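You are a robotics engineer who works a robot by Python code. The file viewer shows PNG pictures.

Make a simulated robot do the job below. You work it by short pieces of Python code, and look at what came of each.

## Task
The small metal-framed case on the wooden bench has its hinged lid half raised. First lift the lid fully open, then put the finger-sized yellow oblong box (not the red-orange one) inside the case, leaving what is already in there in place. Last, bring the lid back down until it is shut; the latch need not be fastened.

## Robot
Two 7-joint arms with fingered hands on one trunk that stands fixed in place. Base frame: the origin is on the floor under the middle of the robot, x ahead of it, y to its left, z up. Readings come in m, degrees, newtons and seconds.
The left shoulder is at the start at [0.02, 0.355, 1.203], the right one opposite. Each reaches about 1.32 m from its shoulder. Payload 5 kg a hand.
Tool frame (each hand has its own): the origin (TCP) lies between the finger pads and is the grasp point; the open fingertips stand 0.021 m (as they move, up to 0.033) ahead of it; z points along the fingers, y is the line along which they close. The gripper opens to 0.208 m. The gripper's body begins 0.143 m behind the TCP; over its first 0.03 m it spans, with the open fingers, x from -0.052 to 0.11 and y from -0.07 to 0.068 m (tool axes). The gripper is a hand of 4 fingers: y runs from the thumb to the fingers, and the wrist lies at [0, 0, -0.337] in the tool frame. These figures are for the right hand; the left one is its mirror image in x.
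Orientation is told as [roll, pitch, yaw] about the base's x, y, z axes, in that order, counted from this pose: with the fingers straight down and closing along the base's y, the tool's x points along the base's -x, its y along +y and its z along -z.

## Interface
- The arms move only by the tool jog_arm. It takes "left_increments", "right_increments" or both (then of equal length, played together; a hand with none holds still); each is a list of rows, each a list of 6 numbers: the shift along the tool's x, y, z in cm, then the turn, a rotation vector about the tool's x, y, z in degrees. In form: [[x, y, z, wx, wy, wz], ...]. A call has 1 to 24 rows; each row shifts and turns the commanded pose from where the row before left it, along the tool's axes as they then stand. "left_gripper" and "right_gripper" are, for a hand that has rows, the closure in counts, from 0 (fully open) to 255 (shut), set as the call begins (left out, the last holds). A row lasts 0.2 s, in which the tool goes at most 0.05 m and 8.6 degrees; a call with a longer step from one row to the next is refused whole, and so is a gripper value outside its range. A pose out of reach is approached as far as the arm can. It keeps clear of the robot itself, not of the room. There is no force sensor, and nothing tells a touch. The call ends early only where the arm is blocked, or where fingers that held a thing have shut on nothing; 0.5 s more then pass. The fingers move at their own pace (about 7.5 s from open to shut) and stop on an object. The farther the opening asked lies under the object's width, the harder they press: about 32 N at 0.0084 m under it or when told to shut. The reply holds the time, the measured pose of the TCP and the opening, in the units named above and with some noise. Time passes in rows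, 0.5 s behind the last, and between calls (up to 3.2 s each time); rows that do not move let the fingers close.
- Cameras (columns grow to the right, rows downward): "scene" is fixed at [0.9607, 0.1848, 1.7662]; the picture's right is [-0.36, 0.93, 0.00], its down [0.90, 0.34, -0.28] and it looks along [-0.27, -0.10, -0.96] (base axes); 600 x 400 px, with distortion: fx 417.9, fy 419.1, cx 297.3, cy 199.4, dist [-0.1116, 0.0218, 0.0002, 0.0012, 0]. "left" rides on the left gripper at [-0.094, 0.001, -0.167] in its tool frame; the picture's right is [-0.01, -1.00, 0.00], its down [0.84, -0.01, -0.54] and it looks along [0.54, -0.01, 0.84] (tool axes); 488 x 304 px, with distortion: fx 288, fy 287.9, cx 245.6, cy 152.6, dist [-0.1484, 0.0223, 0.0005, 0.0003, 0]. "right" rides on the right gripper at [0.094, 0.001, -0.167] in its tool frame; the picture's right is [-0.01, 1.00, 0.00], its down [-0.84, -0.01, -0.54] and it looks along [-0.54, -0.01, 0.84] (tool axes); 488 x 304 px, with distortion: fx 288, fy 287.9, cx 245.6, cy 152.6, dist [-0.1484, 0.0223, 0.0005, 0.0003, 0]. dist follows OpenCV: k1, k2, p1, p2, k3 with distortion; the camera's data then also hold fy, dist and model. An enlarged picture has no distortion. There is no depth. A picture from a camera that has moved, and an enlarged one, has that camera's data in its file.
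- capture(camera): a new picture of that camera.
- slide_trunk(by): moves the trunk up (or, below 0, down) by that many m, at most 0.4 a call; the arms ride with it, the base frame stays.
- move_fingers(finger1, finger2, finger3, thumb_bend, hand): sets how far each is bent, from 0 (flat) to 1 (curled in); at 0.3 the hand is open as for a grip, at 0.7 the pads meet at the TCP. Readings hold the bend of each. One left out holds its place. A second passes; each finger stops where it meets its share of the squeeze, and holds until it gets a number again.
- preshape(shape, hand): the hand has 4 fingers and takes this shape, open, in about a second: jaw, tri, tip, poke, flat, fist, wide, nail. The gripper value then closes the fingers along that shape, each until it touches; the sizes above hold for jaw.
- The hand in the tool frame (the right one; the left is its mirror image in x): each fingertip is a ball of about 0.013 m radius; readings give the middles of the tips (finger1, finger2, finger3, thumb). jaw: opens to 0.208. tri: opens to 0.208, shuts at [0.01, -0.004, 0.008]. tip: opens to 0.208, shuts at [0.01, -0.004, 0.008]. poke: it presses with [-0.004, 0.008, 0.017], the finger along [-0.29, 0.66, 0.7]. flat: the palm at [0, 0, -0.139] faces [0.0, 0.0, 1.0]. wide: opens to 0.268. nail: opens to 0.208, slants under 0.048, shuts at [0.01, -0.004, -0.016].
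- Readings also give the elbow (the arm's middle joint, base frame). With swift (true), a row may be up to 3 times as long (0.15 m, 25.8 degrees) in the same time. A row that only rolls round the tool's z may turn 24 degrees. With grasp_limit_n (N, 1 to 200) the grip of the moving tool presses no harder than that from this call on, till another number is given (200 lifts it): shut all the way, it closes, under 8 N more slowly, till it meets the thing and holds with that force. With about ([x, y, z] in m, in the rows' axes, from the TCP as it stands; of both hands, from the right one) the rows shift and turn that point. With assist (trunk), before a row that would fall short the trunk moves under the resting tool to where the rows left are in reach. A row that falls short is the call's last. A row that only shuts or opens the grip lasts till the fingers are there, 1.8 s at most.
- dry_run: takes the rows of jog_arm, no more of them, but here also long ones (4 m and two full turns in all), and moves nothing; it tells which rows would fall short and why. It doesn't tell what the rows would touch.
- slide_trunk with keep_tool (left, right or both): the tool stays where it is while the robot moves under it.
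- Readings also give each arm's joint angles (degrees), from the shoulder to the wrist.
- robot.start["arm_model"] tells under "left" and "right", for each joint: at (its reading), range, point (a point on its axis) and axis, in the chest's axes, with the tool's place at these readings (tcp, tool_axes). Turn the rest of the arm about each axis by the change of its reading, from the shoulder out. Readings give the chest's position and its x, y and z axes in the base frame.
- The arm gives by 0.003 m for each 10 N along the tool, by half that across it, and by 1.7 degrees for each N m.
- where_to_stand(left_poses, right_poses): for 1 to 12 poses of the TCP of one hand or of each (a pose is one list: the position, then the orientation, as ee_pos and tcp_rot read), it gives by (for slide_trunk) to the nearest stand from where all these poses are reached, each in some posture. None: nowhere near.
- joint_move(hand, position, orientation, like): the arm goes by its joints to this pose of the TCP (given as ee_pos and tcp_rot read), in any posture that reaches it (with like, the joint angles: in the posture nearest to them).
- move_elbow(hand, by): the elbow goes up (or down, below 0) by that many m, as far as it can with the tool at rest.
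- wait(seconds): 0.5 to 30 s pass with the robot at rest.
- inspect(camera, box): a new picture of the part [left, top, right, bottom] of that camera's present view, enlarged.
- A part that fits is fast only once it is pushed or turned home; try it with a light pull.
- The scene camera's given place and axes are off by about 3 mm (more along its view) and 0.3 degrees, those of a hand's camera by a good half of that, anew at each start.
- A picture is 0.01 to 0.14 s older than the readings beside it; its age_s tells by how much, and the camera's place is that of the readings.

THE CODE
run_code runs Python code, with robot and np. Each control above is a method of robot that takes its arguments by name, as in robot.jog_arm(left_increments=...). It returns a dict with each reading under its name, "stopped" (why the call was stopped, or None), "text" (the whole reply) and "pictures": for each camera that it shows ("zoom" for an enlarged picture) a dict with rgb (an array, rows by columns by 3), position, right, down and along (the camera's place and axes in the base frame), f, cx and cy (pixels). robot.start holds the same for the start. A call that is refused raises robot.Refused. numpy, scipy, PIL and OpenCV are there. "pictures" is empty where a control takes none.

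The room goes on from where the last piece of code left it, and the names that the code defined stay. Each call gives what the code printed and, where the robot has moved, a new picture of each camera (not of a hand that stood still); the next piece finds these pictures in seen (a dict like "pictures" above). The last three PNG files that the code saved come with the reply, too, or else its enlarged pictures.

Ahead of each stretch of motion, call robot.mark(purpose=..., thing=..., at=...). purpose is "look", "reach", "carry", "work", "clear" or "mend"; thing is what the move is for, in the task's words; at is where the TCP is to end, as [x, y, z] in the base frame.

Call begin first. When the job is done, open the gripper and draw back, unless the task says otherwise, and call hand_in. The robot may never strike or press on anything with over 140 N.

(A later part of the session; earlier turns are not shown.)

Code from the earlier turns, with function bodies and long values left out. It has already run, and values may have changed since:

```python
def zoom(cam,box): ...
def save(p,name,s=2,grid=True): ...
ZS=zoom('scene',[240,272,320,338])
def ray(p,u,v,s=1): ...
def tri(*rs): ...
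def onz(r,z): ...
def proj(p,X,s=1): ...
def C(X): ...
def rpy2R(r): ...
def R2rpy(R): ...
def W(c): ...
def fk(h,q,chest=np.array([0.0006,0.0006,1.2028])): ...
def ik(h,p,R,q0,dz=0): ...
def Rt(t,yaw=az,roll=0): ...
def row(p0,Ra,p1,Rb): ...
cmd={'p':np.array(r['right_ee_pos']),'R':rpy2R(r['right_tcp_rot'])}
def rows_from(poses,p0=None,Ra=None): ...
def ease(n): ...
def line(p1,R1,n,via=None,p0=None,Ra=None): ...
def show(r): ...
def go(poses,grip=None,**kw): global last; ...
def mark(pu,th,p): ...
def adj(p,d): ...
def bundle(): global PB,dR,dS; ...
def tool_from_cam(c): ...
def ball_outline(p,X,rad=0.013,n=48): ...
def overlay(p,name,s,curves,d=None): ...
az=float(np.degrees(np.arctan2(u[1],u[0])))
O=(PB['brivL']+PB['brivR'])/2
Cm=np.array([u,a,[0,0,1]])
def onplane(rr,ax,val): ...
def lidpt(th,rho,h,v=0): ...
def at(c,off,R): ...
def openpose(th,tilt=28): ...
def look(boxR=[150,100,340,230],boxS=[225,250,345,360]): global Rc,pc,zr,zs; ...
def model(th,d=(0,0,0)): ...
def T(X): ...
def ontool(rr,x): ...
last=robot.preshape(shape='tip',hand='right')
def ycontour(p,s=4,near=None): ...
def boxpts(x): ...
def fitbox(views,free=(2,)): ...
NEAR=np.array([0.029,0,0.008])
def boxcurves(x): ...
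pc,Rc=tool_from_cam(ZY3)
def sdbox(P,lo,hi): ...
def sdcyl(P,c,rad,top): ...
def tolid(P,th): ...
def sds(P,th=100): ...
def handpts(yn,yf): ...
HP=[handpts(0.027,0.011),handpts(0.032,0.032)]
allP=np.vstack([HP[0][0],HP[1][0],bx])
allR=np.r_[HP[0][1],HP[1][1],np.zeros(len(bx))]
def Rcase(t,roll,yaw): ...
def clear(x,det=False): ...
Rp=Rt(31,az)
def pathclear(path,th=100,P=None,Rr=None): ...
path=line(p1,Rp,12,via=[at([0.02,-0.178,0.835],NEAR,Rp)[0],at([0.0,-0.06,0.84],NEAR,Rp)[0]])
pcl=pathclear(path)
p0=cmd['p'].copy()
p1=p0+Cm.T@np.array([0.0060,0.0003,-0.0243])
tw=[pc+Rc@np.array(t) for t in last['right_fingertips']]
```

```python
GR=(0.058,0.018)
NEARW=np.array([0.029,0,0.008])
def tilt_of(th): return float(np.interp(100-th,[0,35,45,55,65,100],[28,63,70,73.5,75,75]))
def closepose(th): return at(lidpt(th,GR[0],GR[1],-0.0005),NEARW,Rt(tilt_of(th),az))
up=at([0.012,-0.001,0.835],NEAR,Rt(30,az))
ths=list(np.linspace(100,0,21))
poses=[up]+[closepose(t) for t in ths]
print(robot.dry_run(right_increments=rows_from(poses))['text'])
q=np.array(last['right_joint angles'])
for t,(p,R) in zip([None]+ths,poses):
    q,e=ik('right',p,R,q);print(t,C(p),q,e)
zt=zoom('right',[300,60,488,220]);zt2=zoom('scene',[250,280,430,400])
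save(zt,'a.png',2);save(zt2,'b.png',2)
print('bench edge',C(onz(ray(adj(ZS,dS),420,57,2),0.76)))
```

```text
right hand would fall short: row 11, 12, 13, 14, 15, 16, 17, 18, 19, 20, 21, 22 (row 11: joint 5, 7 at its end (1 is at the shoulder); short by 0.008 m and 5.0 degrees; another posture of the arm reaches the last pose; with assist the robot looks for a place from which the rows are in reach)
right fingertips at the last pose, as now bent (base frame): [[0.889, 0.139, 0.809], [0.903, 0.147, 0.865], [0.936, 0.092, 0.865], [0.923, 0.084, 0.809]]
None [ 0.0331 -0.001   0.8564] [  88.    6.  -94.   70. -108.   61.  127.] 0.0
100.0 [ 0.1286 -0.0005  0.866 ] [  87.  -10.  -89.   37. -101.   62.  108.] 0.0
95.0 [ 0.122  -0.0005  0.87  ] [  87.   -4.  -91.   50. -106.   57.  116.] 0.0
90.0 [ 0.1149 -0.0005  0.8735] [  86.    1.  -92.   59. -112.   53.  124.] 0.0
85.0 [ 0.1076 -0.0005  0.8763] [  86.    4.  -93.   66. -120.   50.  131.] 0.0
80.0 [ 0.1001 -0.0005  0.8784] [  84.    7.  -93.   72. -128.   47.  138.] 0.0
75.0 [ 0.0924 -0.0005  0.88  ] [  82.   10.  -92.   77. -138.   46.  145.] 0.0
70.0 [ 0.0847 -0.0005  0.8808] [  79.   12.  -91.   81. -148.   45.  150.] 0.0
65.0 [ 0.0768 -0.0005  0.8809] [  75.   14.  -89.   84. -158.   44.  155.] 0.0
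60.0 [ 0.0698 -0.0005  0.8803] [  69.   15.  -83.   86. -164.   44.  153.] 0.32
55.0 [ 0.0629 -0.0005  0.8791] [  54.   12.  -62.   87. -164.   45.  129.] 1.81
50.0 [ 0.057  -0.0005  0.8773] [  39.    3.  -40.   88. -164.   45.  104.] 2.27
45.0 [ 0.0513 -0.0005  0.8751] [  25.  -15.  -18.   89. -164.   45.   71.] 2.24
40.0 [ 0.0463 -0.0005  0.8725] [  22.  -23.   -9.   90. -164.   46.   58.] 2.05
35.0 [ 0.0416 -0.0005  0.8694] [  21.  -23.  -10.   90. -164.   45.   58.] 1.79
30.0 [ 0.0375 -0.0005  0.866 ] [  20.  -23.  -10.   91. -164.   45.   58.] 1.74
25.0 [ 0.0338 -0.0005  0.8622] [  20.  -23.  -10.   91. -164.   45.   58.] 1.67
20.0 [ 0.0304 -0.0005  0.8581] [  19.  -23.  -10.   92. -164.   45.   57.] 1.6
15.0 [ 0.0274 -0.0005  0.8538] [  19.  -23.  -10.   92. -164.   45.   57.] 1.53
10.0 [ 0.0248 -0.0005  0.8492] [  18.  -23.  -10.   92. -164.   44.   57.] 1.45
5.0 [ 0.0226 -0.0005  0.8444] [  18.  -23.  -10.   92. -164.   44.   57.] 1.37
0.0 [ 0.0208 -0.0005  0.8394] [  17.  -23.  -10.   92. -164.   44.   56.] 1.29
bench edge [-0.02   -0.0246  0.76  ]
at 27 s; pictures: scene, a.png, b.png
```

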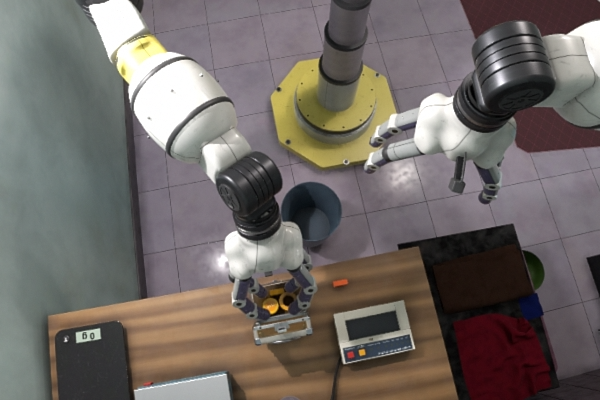

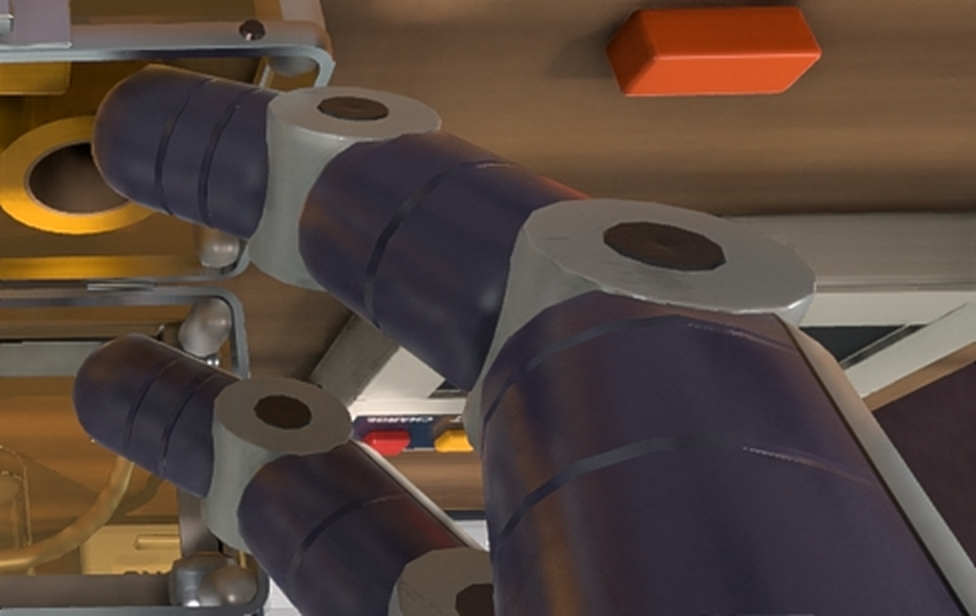

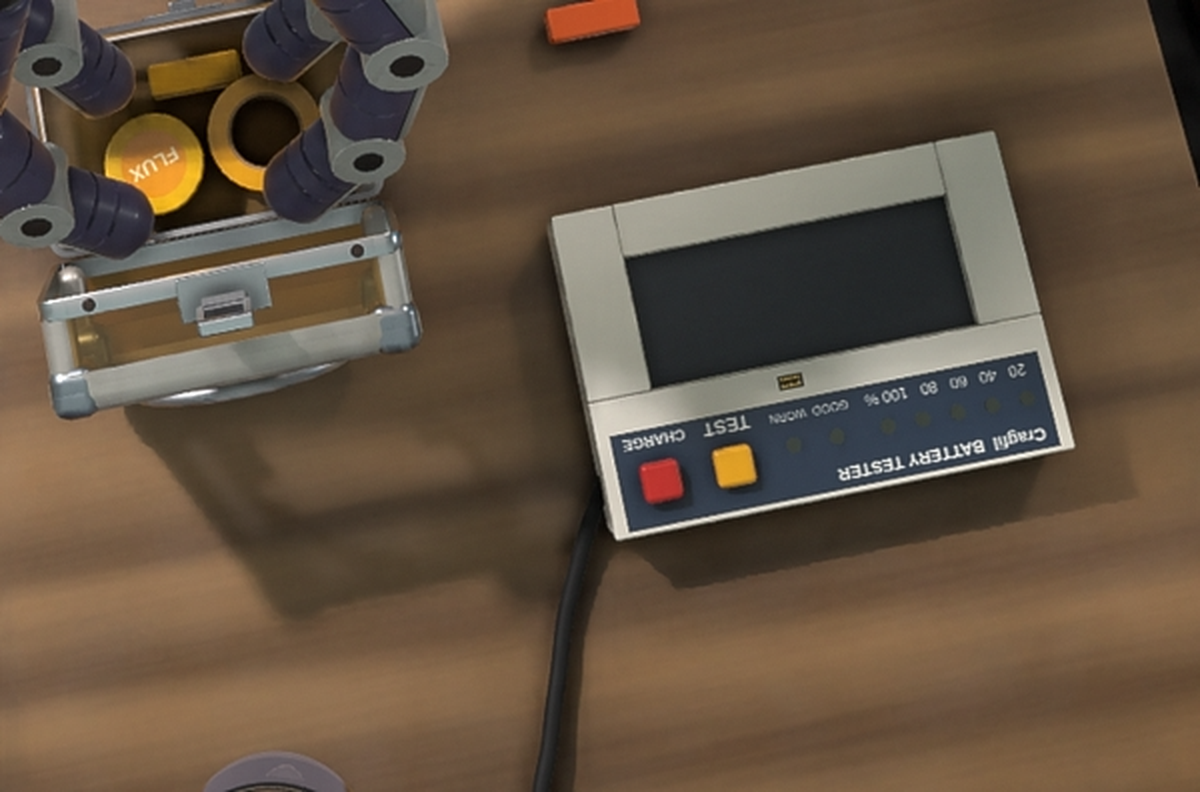

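```python
GR=(0.060,0.016)
def tilt_of(th): return float(np.interp(100-th,[0,25,30,35,100],[28,53,56,57,55]))
print(robot.dry_run(right_increments=rows_from([up]+[closepose(t) for t in ths]))['text'])
pa=at([0.0155,-0.002,0.813],NEAR,Rp)[0]
path=line(pa,Rp,3);print(pathclear(path,100,*HP[1]))
mark('clear','yellow oblong box',pa)
r=go(path)
R_=Rt(28,az);pb=at([0.019,-0.0005,0.850],NEAR,R_)[0]
path=line(pb,R_,12,via=[at([0.010,-0.001,0.84],NEAR,R_)[0]]);print(pathclear(path,100,*HP[1]))
mark('reach','lid of the case',closepose(100)[0])
r=go(path,grip=74)
look([130,0,360,230],[215,250,345,355])
overlay(zr,'a.png',3,model(100),dR);overlay(zs,'b.png',2,model(100),dS)
```

```text
every row is in reach
right fingertips at the last pose, as now bent (base frame): [[0.887, 0.138, 0.807], [0.917, 0.155, 0.854], [0.95, 0.1, 0.855], [0.921, 0.083, 0.807]]
[('lid', 2), ('lid', 6), ('lid', 8)]
t 28.2 stopped None pos [0.9186 0.1184 0.8367] case [ 0.0338 -0.0035  0.8367] rot [0.1, -31.0, 31.3] err [-0.0013 -0.0025  0.0019]
width 0.0393 bend [0.63, 0.62, 0.63, 0.62] tips [[0.0292, 0.0311, 0.0077], [-0.0296, 0.0319, 0.009], [-0.0291, -0.0322, 0.0082], [0.0289, -0.0318, 0.0075]] q [86.4, 6.4, -94.5, 69.6, -110.2, 58.4, 128.3]
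tips case [[ 0.0129  0.0277  0.8151]
 [ 0.0639  0.0283  0.8443]
 [ 0.0629 -0.0358  0.8446]
 [ 0.0128 -0.0352  0.8153]]
[('lid', 8), ('lid', 9), ('lid', 10), ('lid', 11), ('lid', 12), ('lid', 12), ('lid', 12), ('lid', 12), ('lid', 11), ('lid', 10), ('lid', 10), ('lid', 9)]
t 30.9 stopped None pos [0.9226 0.1227 0.8697] case [ 0.0395 -0.0019  0.8697] rot [-0.1, -28.1, 31.6] err [-0.0004 -0.0019 -0.001 ]
width 0.1444 bend [0.42, 0.42, 0.42, 0.43] tips [[0.0296, 0.0861, 0.0085], [-0.0291, 0.0859, 0.0085], [-0.0286, -0.0867, 0.009], [0.0288, -0.0855, 0.0094]] q [88.5, 4.2, -92.7, 65.7, -105.7, 62.9, 124.2]
tips case [[ 0.0174  0.0841  0.8481]
 [ 0.0691  0.084   0.8758]
 [ 0.069  -0.0886  0.8754]
 [ 0.0186 -0.0875  0.848 ]]
tool-cmd [-0.0012 -0.0004 -0.0012] [ -0.1227 -28.0715  31.5702]
[[ 0.0176  0.0851  0.8479]
 [ 0.0694  0.085   0.8755]
 [ 0.0691 -0.0876  0.8752]
 [ 0.0186 -0.0865  0.8478]]
at 31 s; pictures: scene, right, a.png, b.png
```

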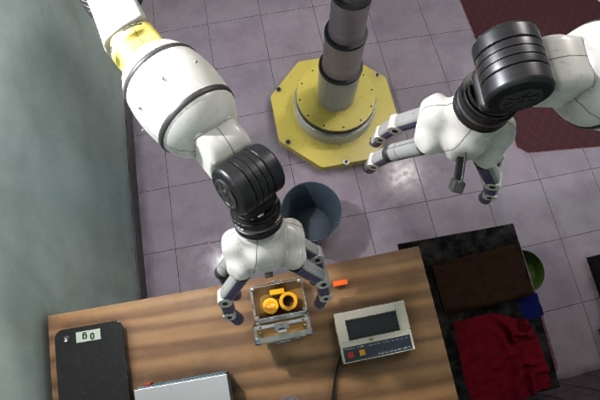

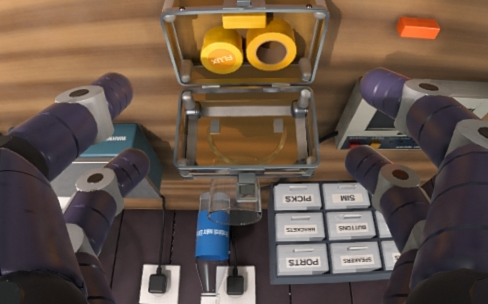

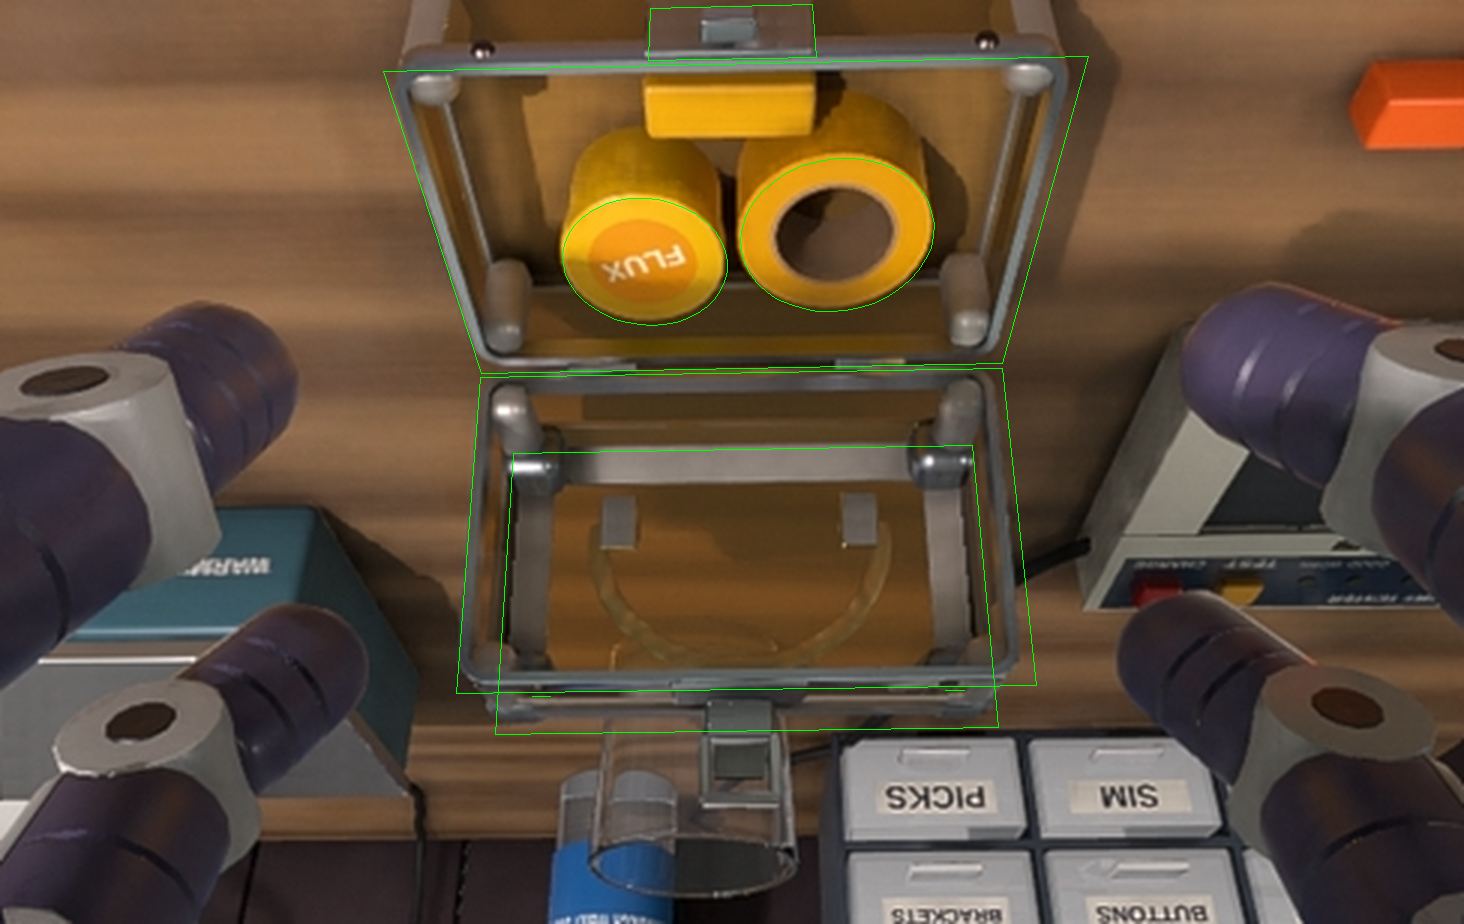

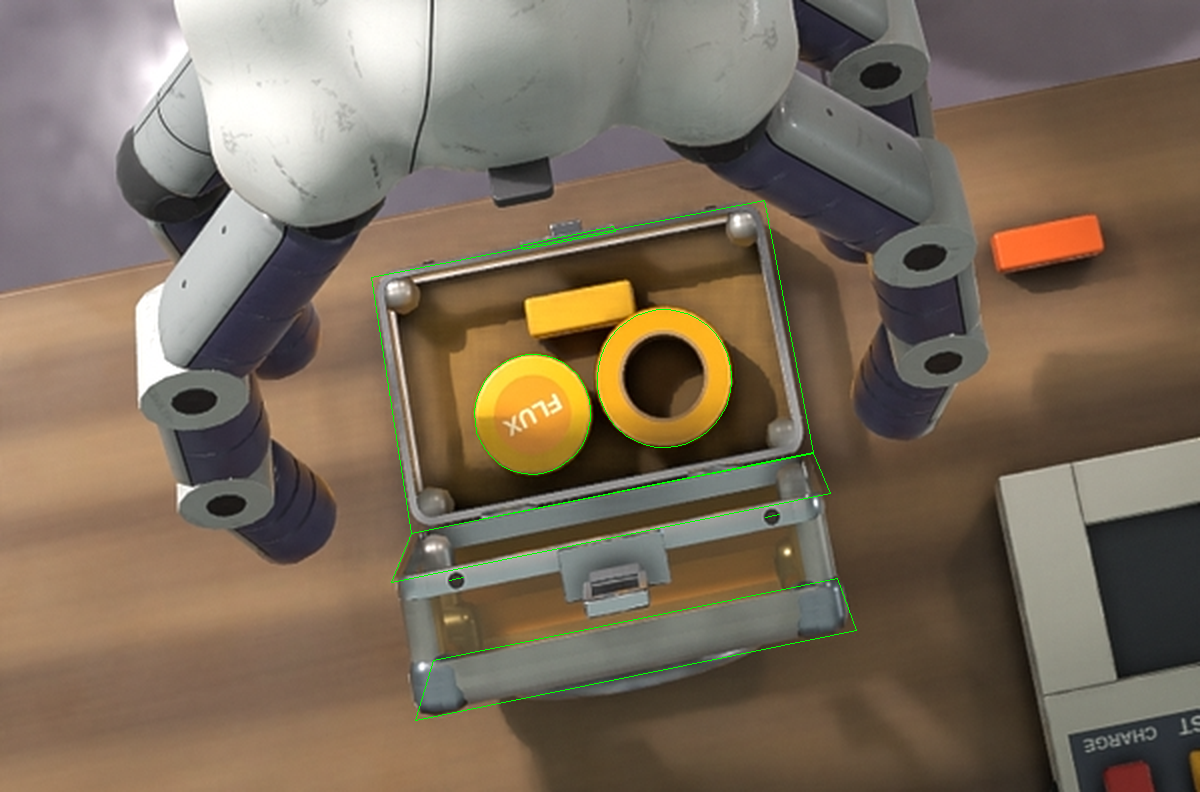

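```python
comp=Cm.T@np.array([0.0012,0.0002,0.0006])
def cp(th):
    p,R=closepose(th);return p+comp,R
p1,R_=cp(100)
mark('reach','lid of the case',p1)
r=go(line(p1,R_,7))
pc,Rc=tool_from_cam(robot.capture(camera='right')['pictures']['right'])
tn=np.array([C(pc+Rc@np.array(last['right_fingertips'][i])) for i in (0,3)]);print(tolid(tn,100))
assert abs(tn[:,1].mean()+0.0005)<0.003
r=go([(p1,R_)]*3,grip=123,grasp_limit_n=2.5)
look([100,0,390,200],[215,250,345,370])
overlay(zr,'a.png',3,model(100),dR);overlay(zs,'b.png',2,model(100),dS)
```

```text
t 32.7 stopped None pos [0.9977 0.1674 0.8694] case [ 0.1269 -0.0031  0.8694] rot [0.2, -27.6, 31.5] err [ 0.0003 -0.0031  0.0005]
width 0.1447 bend [0.42, 0.42, 0.42, 0.43] tips [[0.0296, 0.0861, 0.0085], [-0.0291, 0.0859, 0.0085], [-0.0286, -0.0867, 0.009], [0.0286, -0.0872, 0.0087]] q [87.0, -9.9, -89.4, 36.8, -100.3, 61.7, 107.0]
tips case [[ 0.1045  0.0831  0.8484]
 [ 0.1565  0.0828  0.8756]
 [ 0.1565 -0.0898  0.8744]
 [ 0.1057 -0.0902  0.8482]]
[[ 0.0607  0.0853  0.015 ]
 [ 0.0607 -0.0879  0.0167]]
t 34.4 stopped None pos [0.9982 0.1674 0.8696] case [ 0.1273 -0.0033  0.8696] rot [0.1, -27.9, 31.6] err [ 0.0008 -0.0031  0.0007]
width 0.1172 bend [0.48, 0.5, 0.49, 0.46] tips [[0.0289, 0.0687, 0.0098], [-0.0297, 0.0664, 0.0094], [-0.0287, -0.0663, 0.0093], [0.0294, -0.0743, 0.0093]] q [87.0, -9.6, -89.6, 37.4, -100.6, 61.4, 107.7]
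tips case [[ 0.1062  0.0654  0.8475]
 [ 0.1578  0.0631  0.8753]
 [ 0.1572 -0.0696  0.8747]
 [ 0.1058 -0.0777  0.8475]]
tool-cmd [-0.0001 -0.0004  0.0012] [  0.0523 -28.0372  31.6008]
[[ 0.1072  0.068   0.8479]
 [ 0.1587  0.0657  0.8758]
 [ 0.158  -0.067   0.8753]
 [ 0.1067 -0.075   0.848 ]]
at 34 s; pictures: scene, right, a.png, b.png
```

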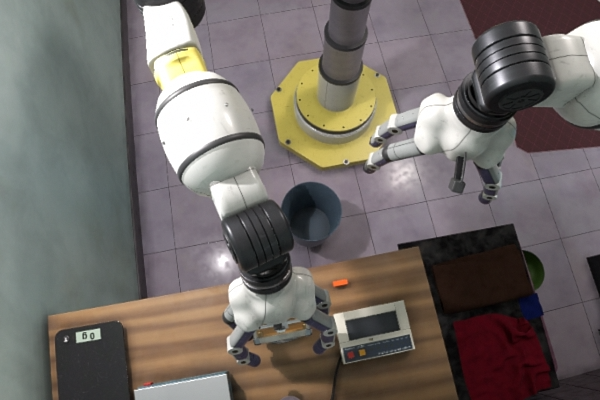

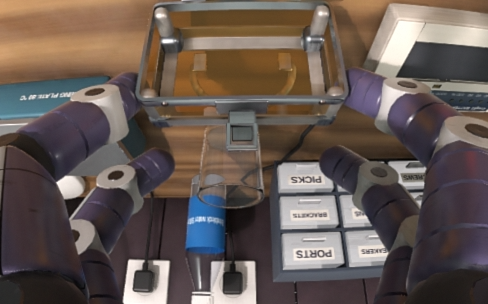

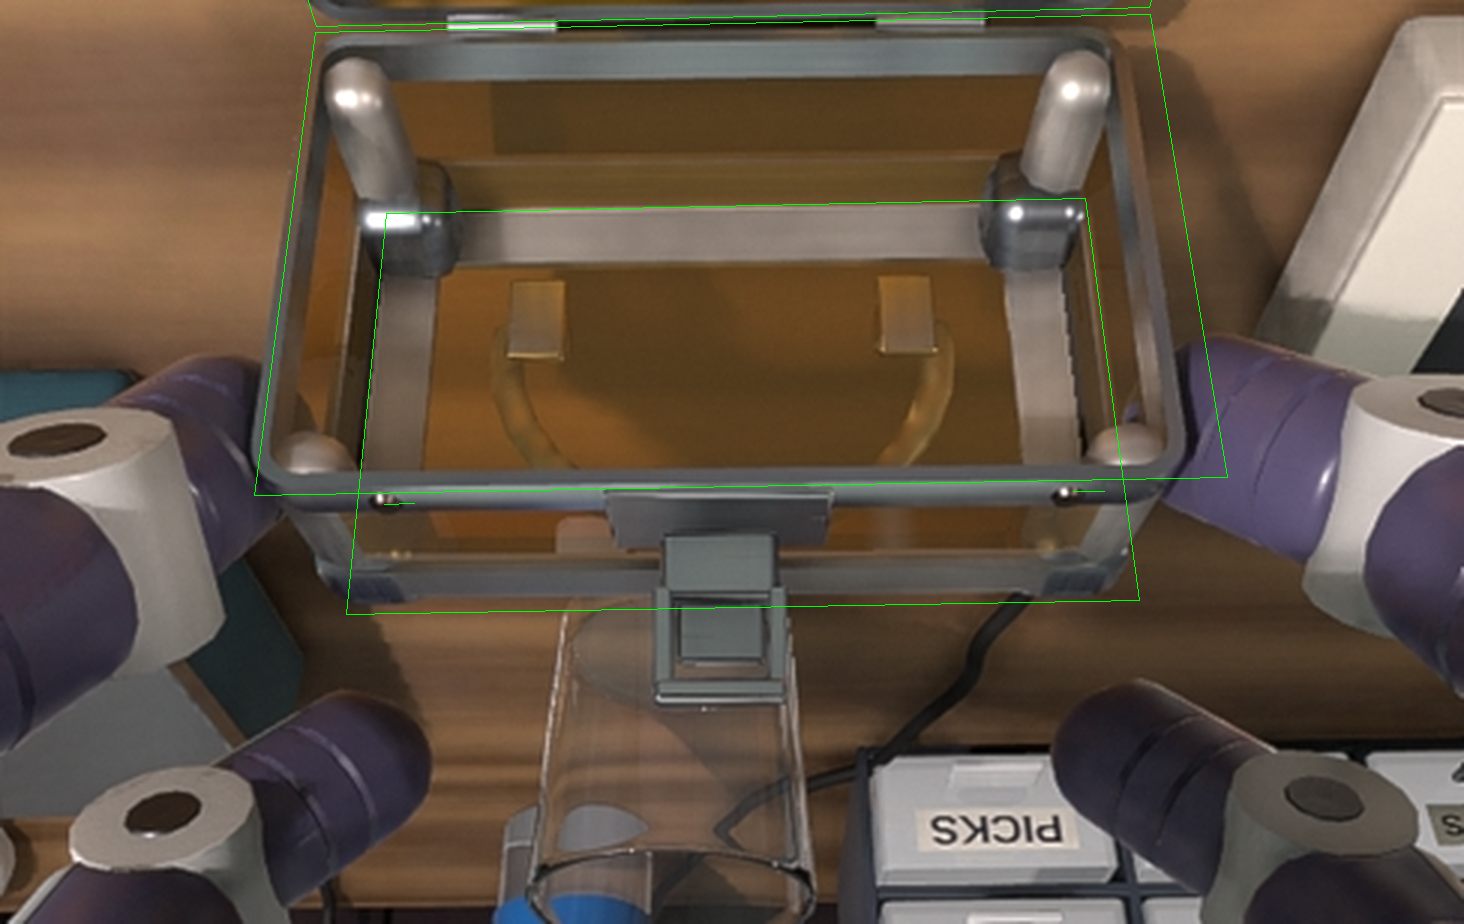

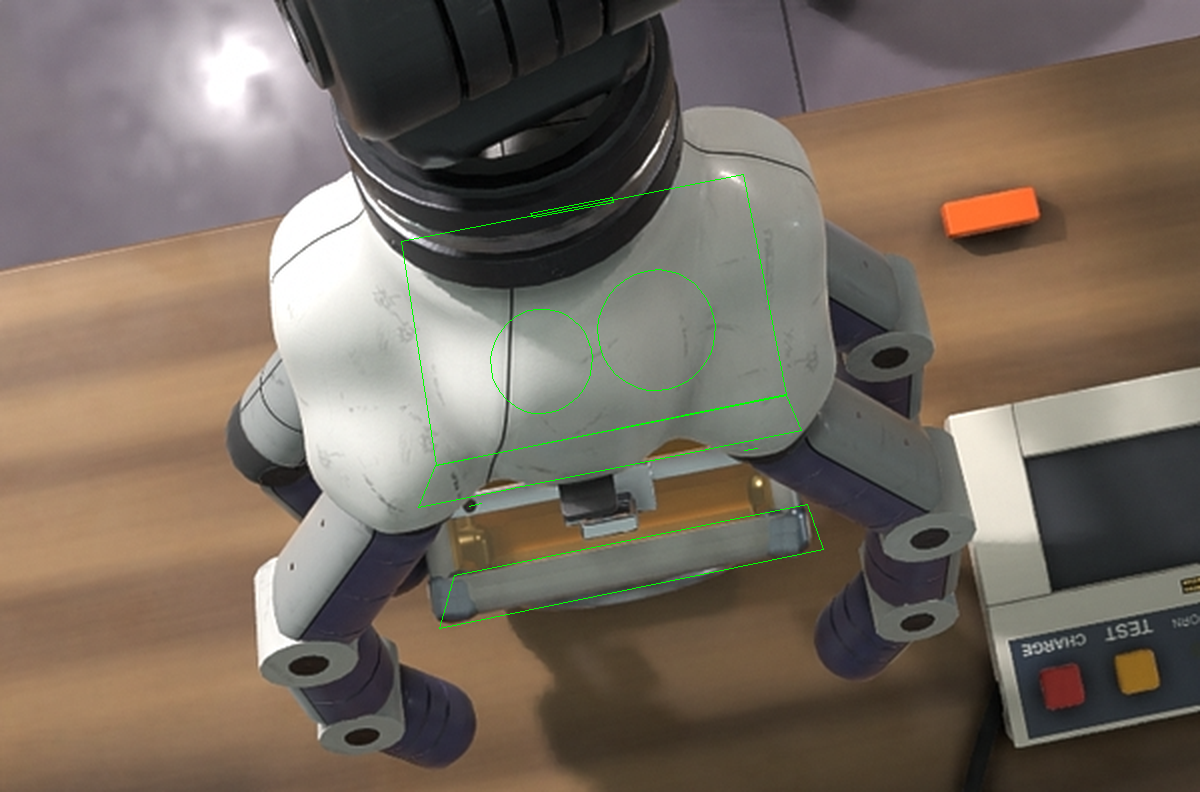

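```python
def cp(th):
    p,R=closepose(th);return p+Cm.T@np.array([np.interp(th,[60,100],[0.002,0.0012]),np.interp(th,[85,100],[0.0017,0.0002]),np.interp(th,[0,60,100],[0.0,0.0012,0.0006])]),R
path=[cp(100-48*s) for s in ease(12)]
mark('work','lid of the case',path[-1][0])
r=go(path)
look([100,0,390,200],[215,250,345,370])
overlay(zr,'a.png',3,model(52),dR);overlay(zs,'b.png',2,model(52),dS)
```

```text
t 37.3 stopped None pos [0.9424 0.1363 0.8785] case [ 0.0635 -0.0007  0.8785] rot [0.0, -56.7, 31.7] err [-0.0011 -0.0029  0.0004]
width 0.1171 bend [0.48, 0.5, 0.49, 0.46] tips [[0.0289, 0.0687, 0.0098], [-0.0297, 0.0664, 0.0094], [-0.0287, -0.0663, 0.0093], [0.0294, -0.0743, 0.0093]] q [81.4, 13.8, -94.8, 84.0, -146.7, 44.5, 153.7]
tips case [[ 0.0556  0.068   0.849 ]
 [ 0.0874  0.0658  0.8982]
 [ 0.0872 -0.0669  0.8974]
 [ 0.0553 -0.075   0.8488]]
tool-cmd [-0.0016 -0.0004  0.0004] [ -0.0702 -56.7381  31.8194]
[[ 0.0564  0.0694  0.8489]
 [ 0.0882  0.0673  0.8981]
 [ 0.0881 -0.0654  0.8974]
 [ 0.0563 -0.0736  0.8489]]
at 37 s; pictures: scene, right, a.png, b.png
```

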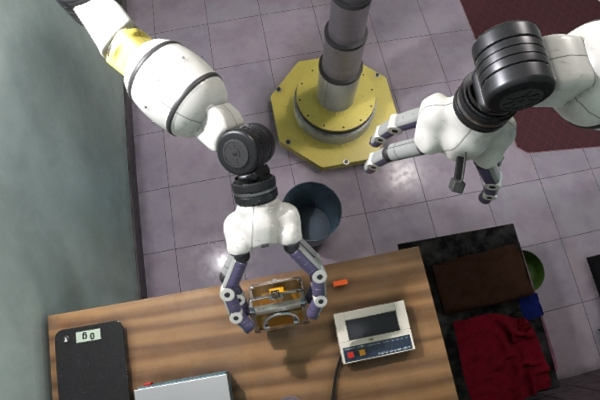

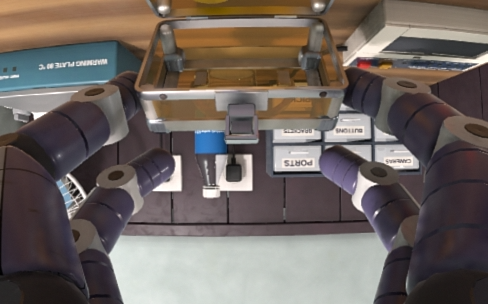

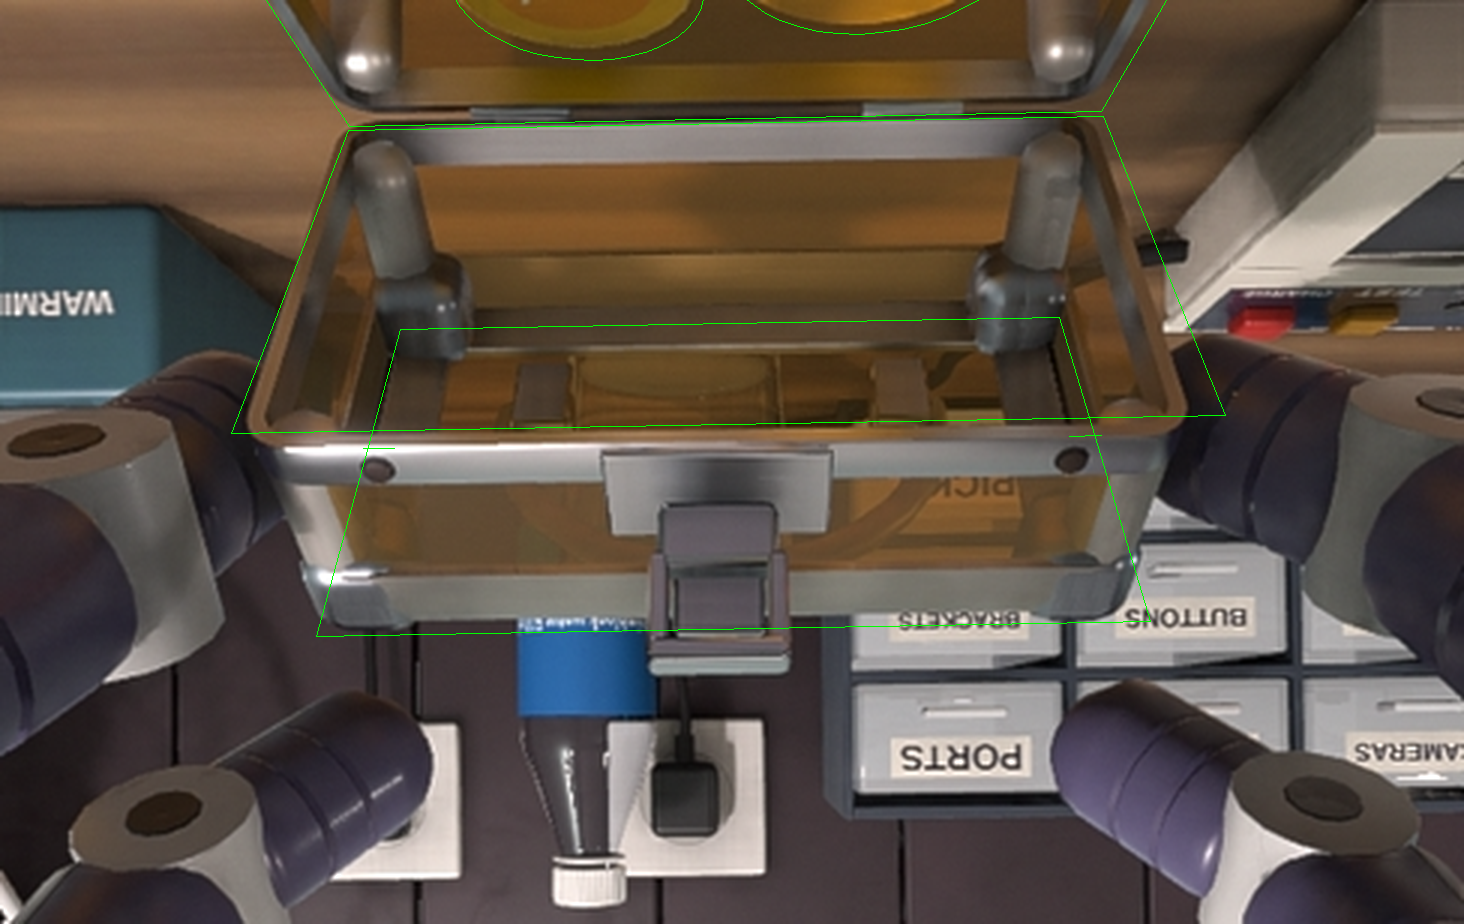

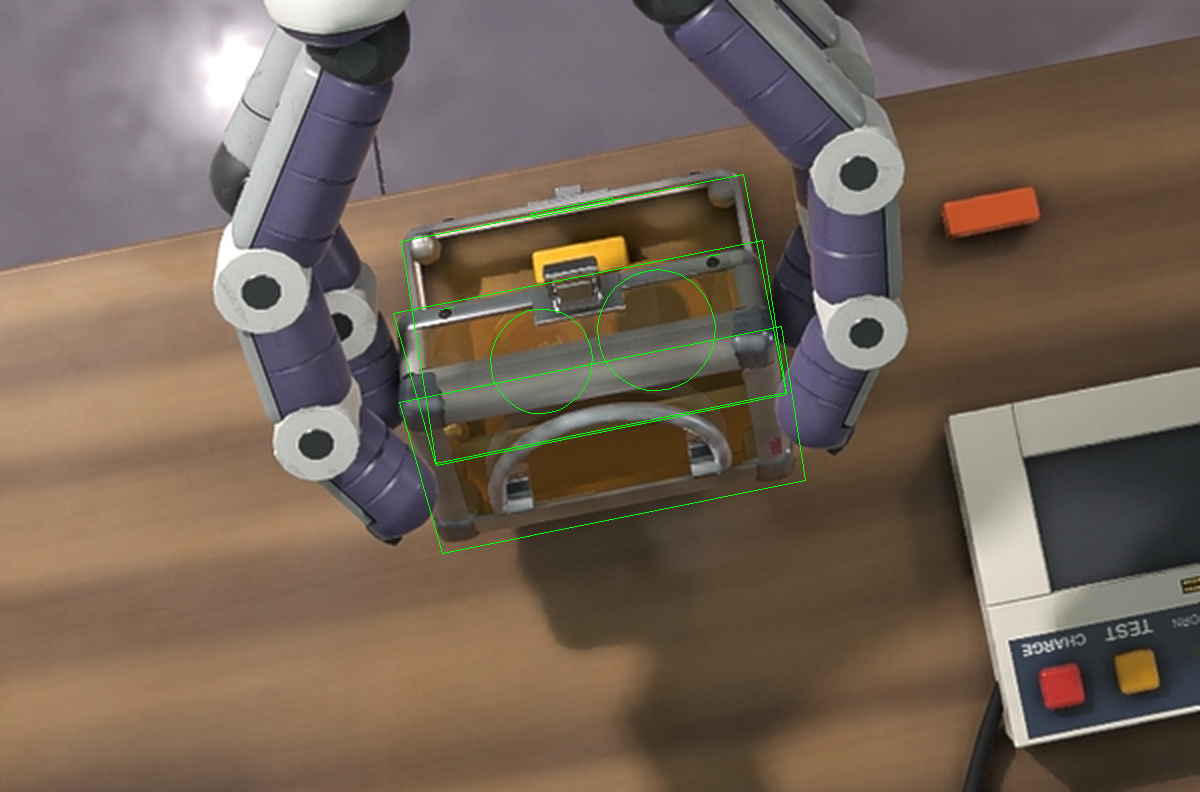

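```python
def cp2(th):
    p,R=cp(th);return p+Cm.T@np.array([np.interp(th,[0,52],[-0.001,0]),0,0]),R
path=[cp2(52-53.5*s) for s in ease(12)]
mark('work','lid of the case',path[-1][0])
r=go(path)
look([100,0,390,200],[215,250,345,370])
overlay(zr,'a.png',3,model(0,(-0.002,0,0)),dR);overlay(zs,'b.png',2,model(0,(-0.002,0,0)),dS);save(zr,'c.png',3)
```

```text
t 40.0 stopped None pos [0.9122 0.1177 0.8357] case [ 0.028  -0.0007  0.8357] rot [0.3, -55.0, 31.2] err [-0.0004 -0.0025  0.0016]
width 0.1171 bend [0.48, 0.5, 0.49, 0.46] tips [[0.0289, 0.0687, 0.0098], [-0.0297, 0.0664, 0.0094], [-0.0287, -0.0663, 0.0093], [0.0294, -0.0743, 0.0093]] q [76.1, 16.3, -92.0, 88.1, -150.2, 47.4, 152.6]
tips case [[ 0.0196  0.0681  0.8066]
 [ 0.0528  0.0656  0.8548]
 [ 0.052  -0.0671  0.8537]
 [ 0.0187 -0.0749  0.8061]]
tool-cmd [-0.0011  0.0003  0.0009] [  0.2761 -55.0072  31.4708]
[[ 0.0199  0.0702  0.8058]
 [ 0.0532  0.0679  0.8541]
 [ 0.0529 -0.0648  0.8529]
 [ 0.0196 -0.0728  0.8053]]
at 40 s; pictures: scene, right, a.png, b.png, c.png
```

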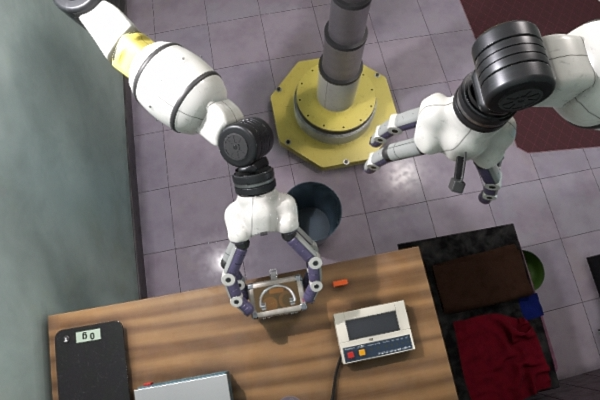

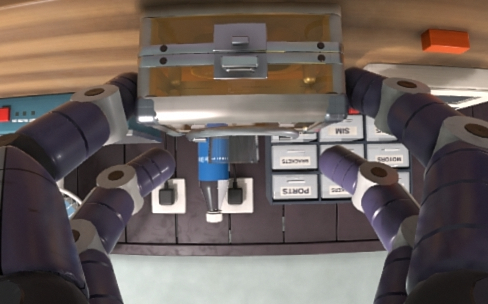

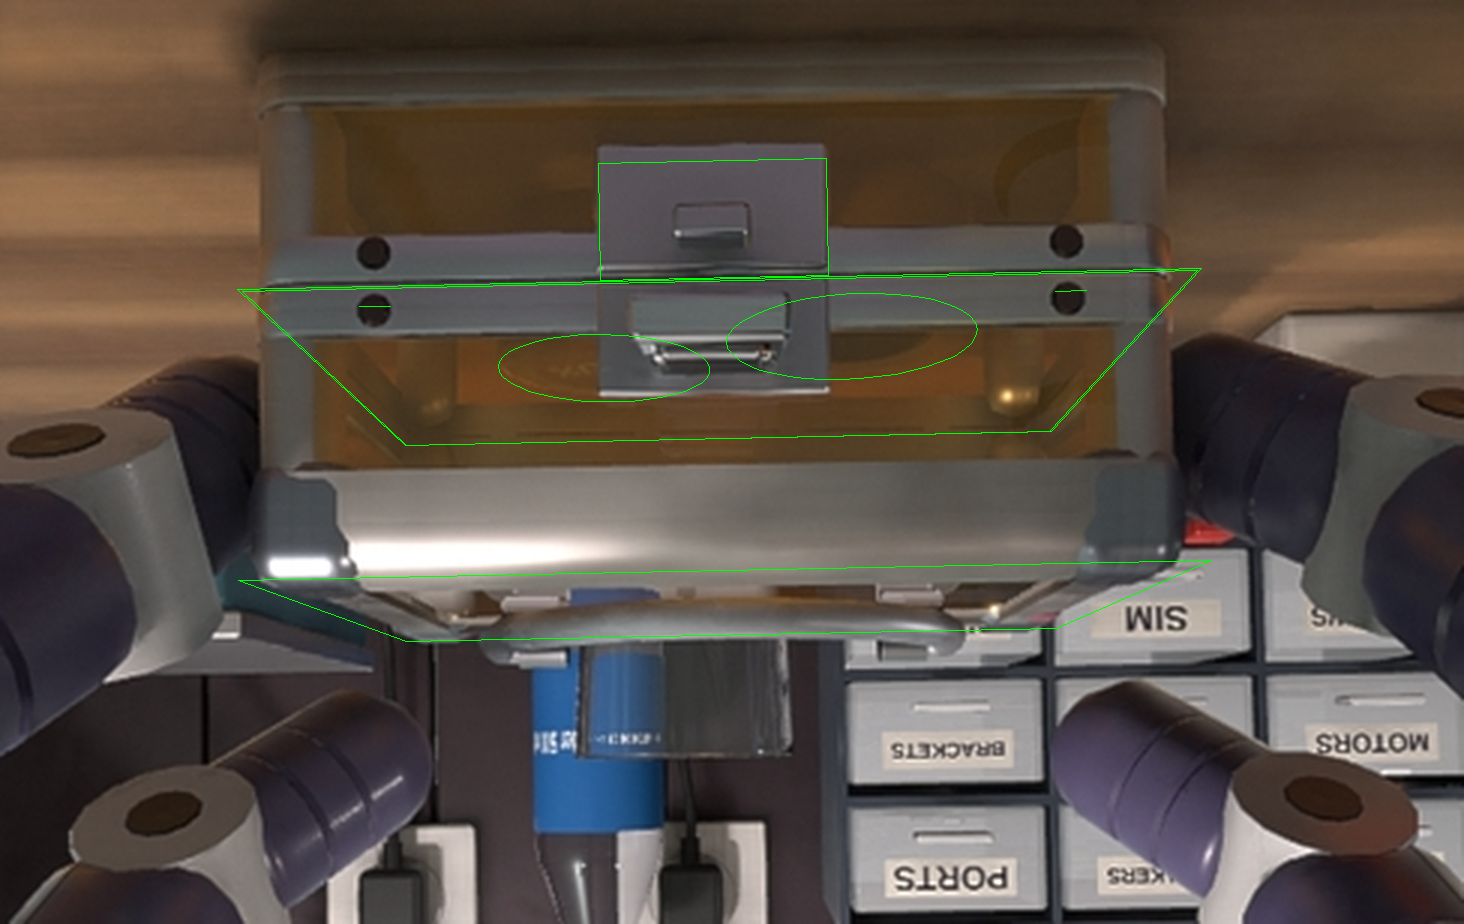

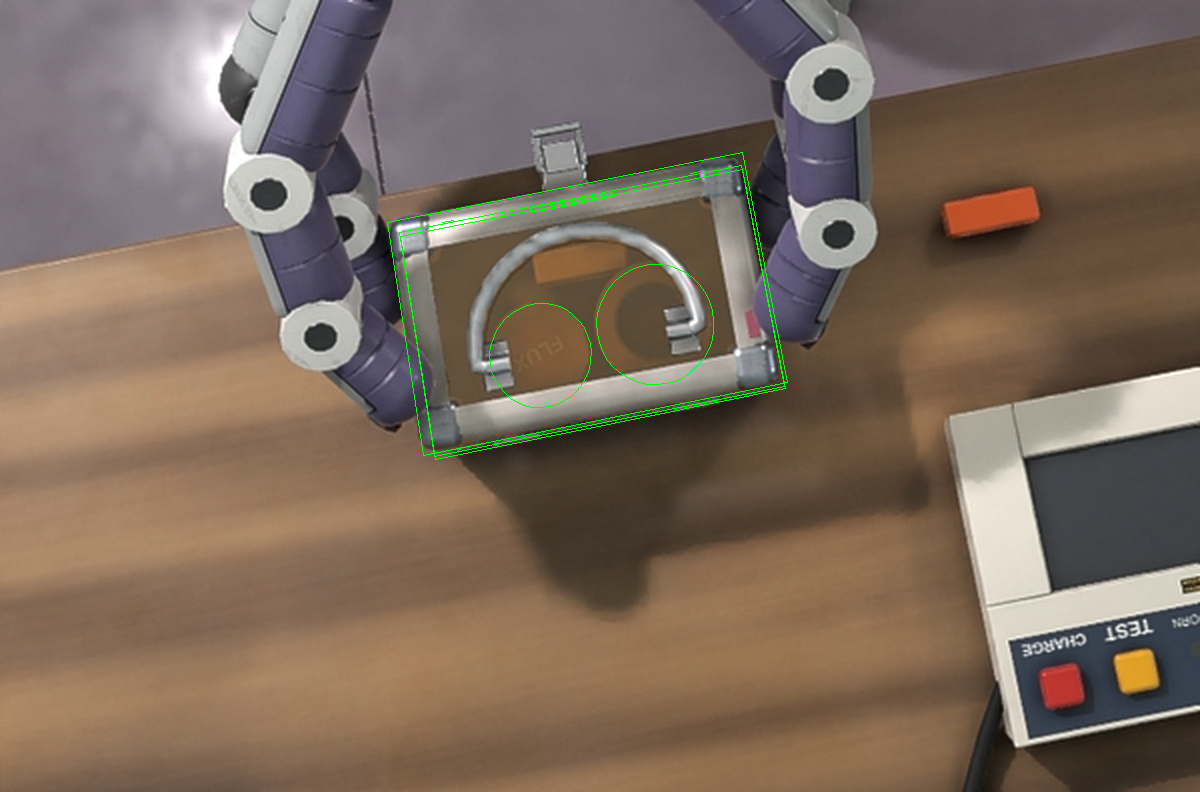

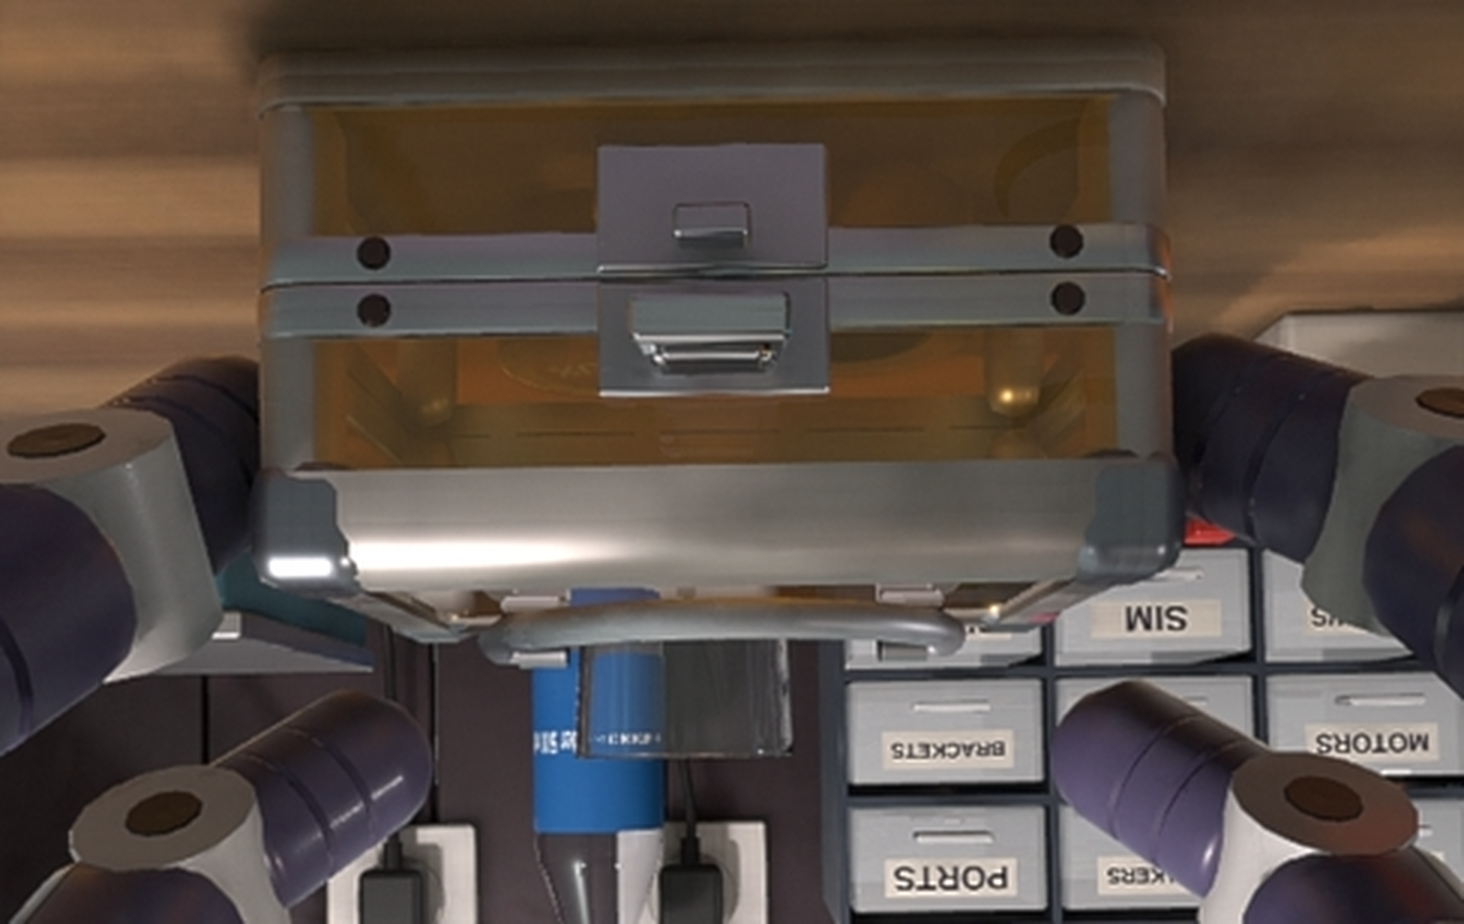

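```python
pe=cmd['p']+Cm.T@np.array([-0.15,-0.01,0.10])
mark('clear','lid of the case',pe)
r=go([(cmd['p'],cmd['R'])],grip=82)
assert r['right_width']>0.134
r=go(line(pe,Rt(38,az),11),grip=0)
look([150,20,360,170],[230,255,330,335])
save(zr,'a.png',3);overlay(zs,'b.png',2,model(0)[4:6],dS)
```

```text
t 41.2 stopped None pos [0.9121 0.1163 0.8345] case [ 0.0272 -0.0019  0.8345] rot [0.3, -55.0, 31.3] err [-0.0005 -0.0039  0.0004]
width 0.1396 bend [0.43, 0.43, 0.43, 0.44] tips [[0.0288, 0.0836, 0.0076], [-0.0293, 0.0824, 0.0089], [-0.0287, -0.0827, 0.0087], [0.0286, -0.0842, 0.0089]] q [76.1, 16.3, -92.0, 88.0, -150.1, 47.3, 152.6]
tips case [[ 0.0169  0.0818  0.8068]
 [ 0.0513  0.0805  0.8536]
 [ 0.0508 -0.0846  0.8528]
 [ 0.0181 -0.086   0.8057]]
t 43.9 stopped None pos [0.7898 0.0306 0.9316] case [-0.1219 -0.011   0.9316] rot [0.2, -38.4, 31.3] err [-0.0002 -0.0027 -0.0025]
width 0.2075 bend [0.3, 0.3, 0.3, 0.3] tips [[0.0291, 0.1168, 0.0076], [-0.0292, 0.1173, 0.008], [-0.029, -0.1171, 0.0076], [0.0291, -0.1163, 0.0091]] q [89.1, 25.0, -89.5, 105.6, -121.6, 66.2, 145.9]
tips case [[-0.1397  0.1059  0.9079]
 [-0.0938  0.1062  0.9438]
 [-0.0946 -0.1281  0.9433]
 [-0.1392 -0.1272  0.9061]]
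tool-cmd [-0.0014 -0.0001 -0.0011] [  0.0802 -38.483   31.3793]
[[-0.1395  0.108   0.909 ]
 [-0.0937  0.1084  0.945 ]
 [-0.0945 -0.126   0.9449]
 [-0.139  -0.1251  0.9076]]
at 44 s; pictures: scene, right, a.png, b.png
```

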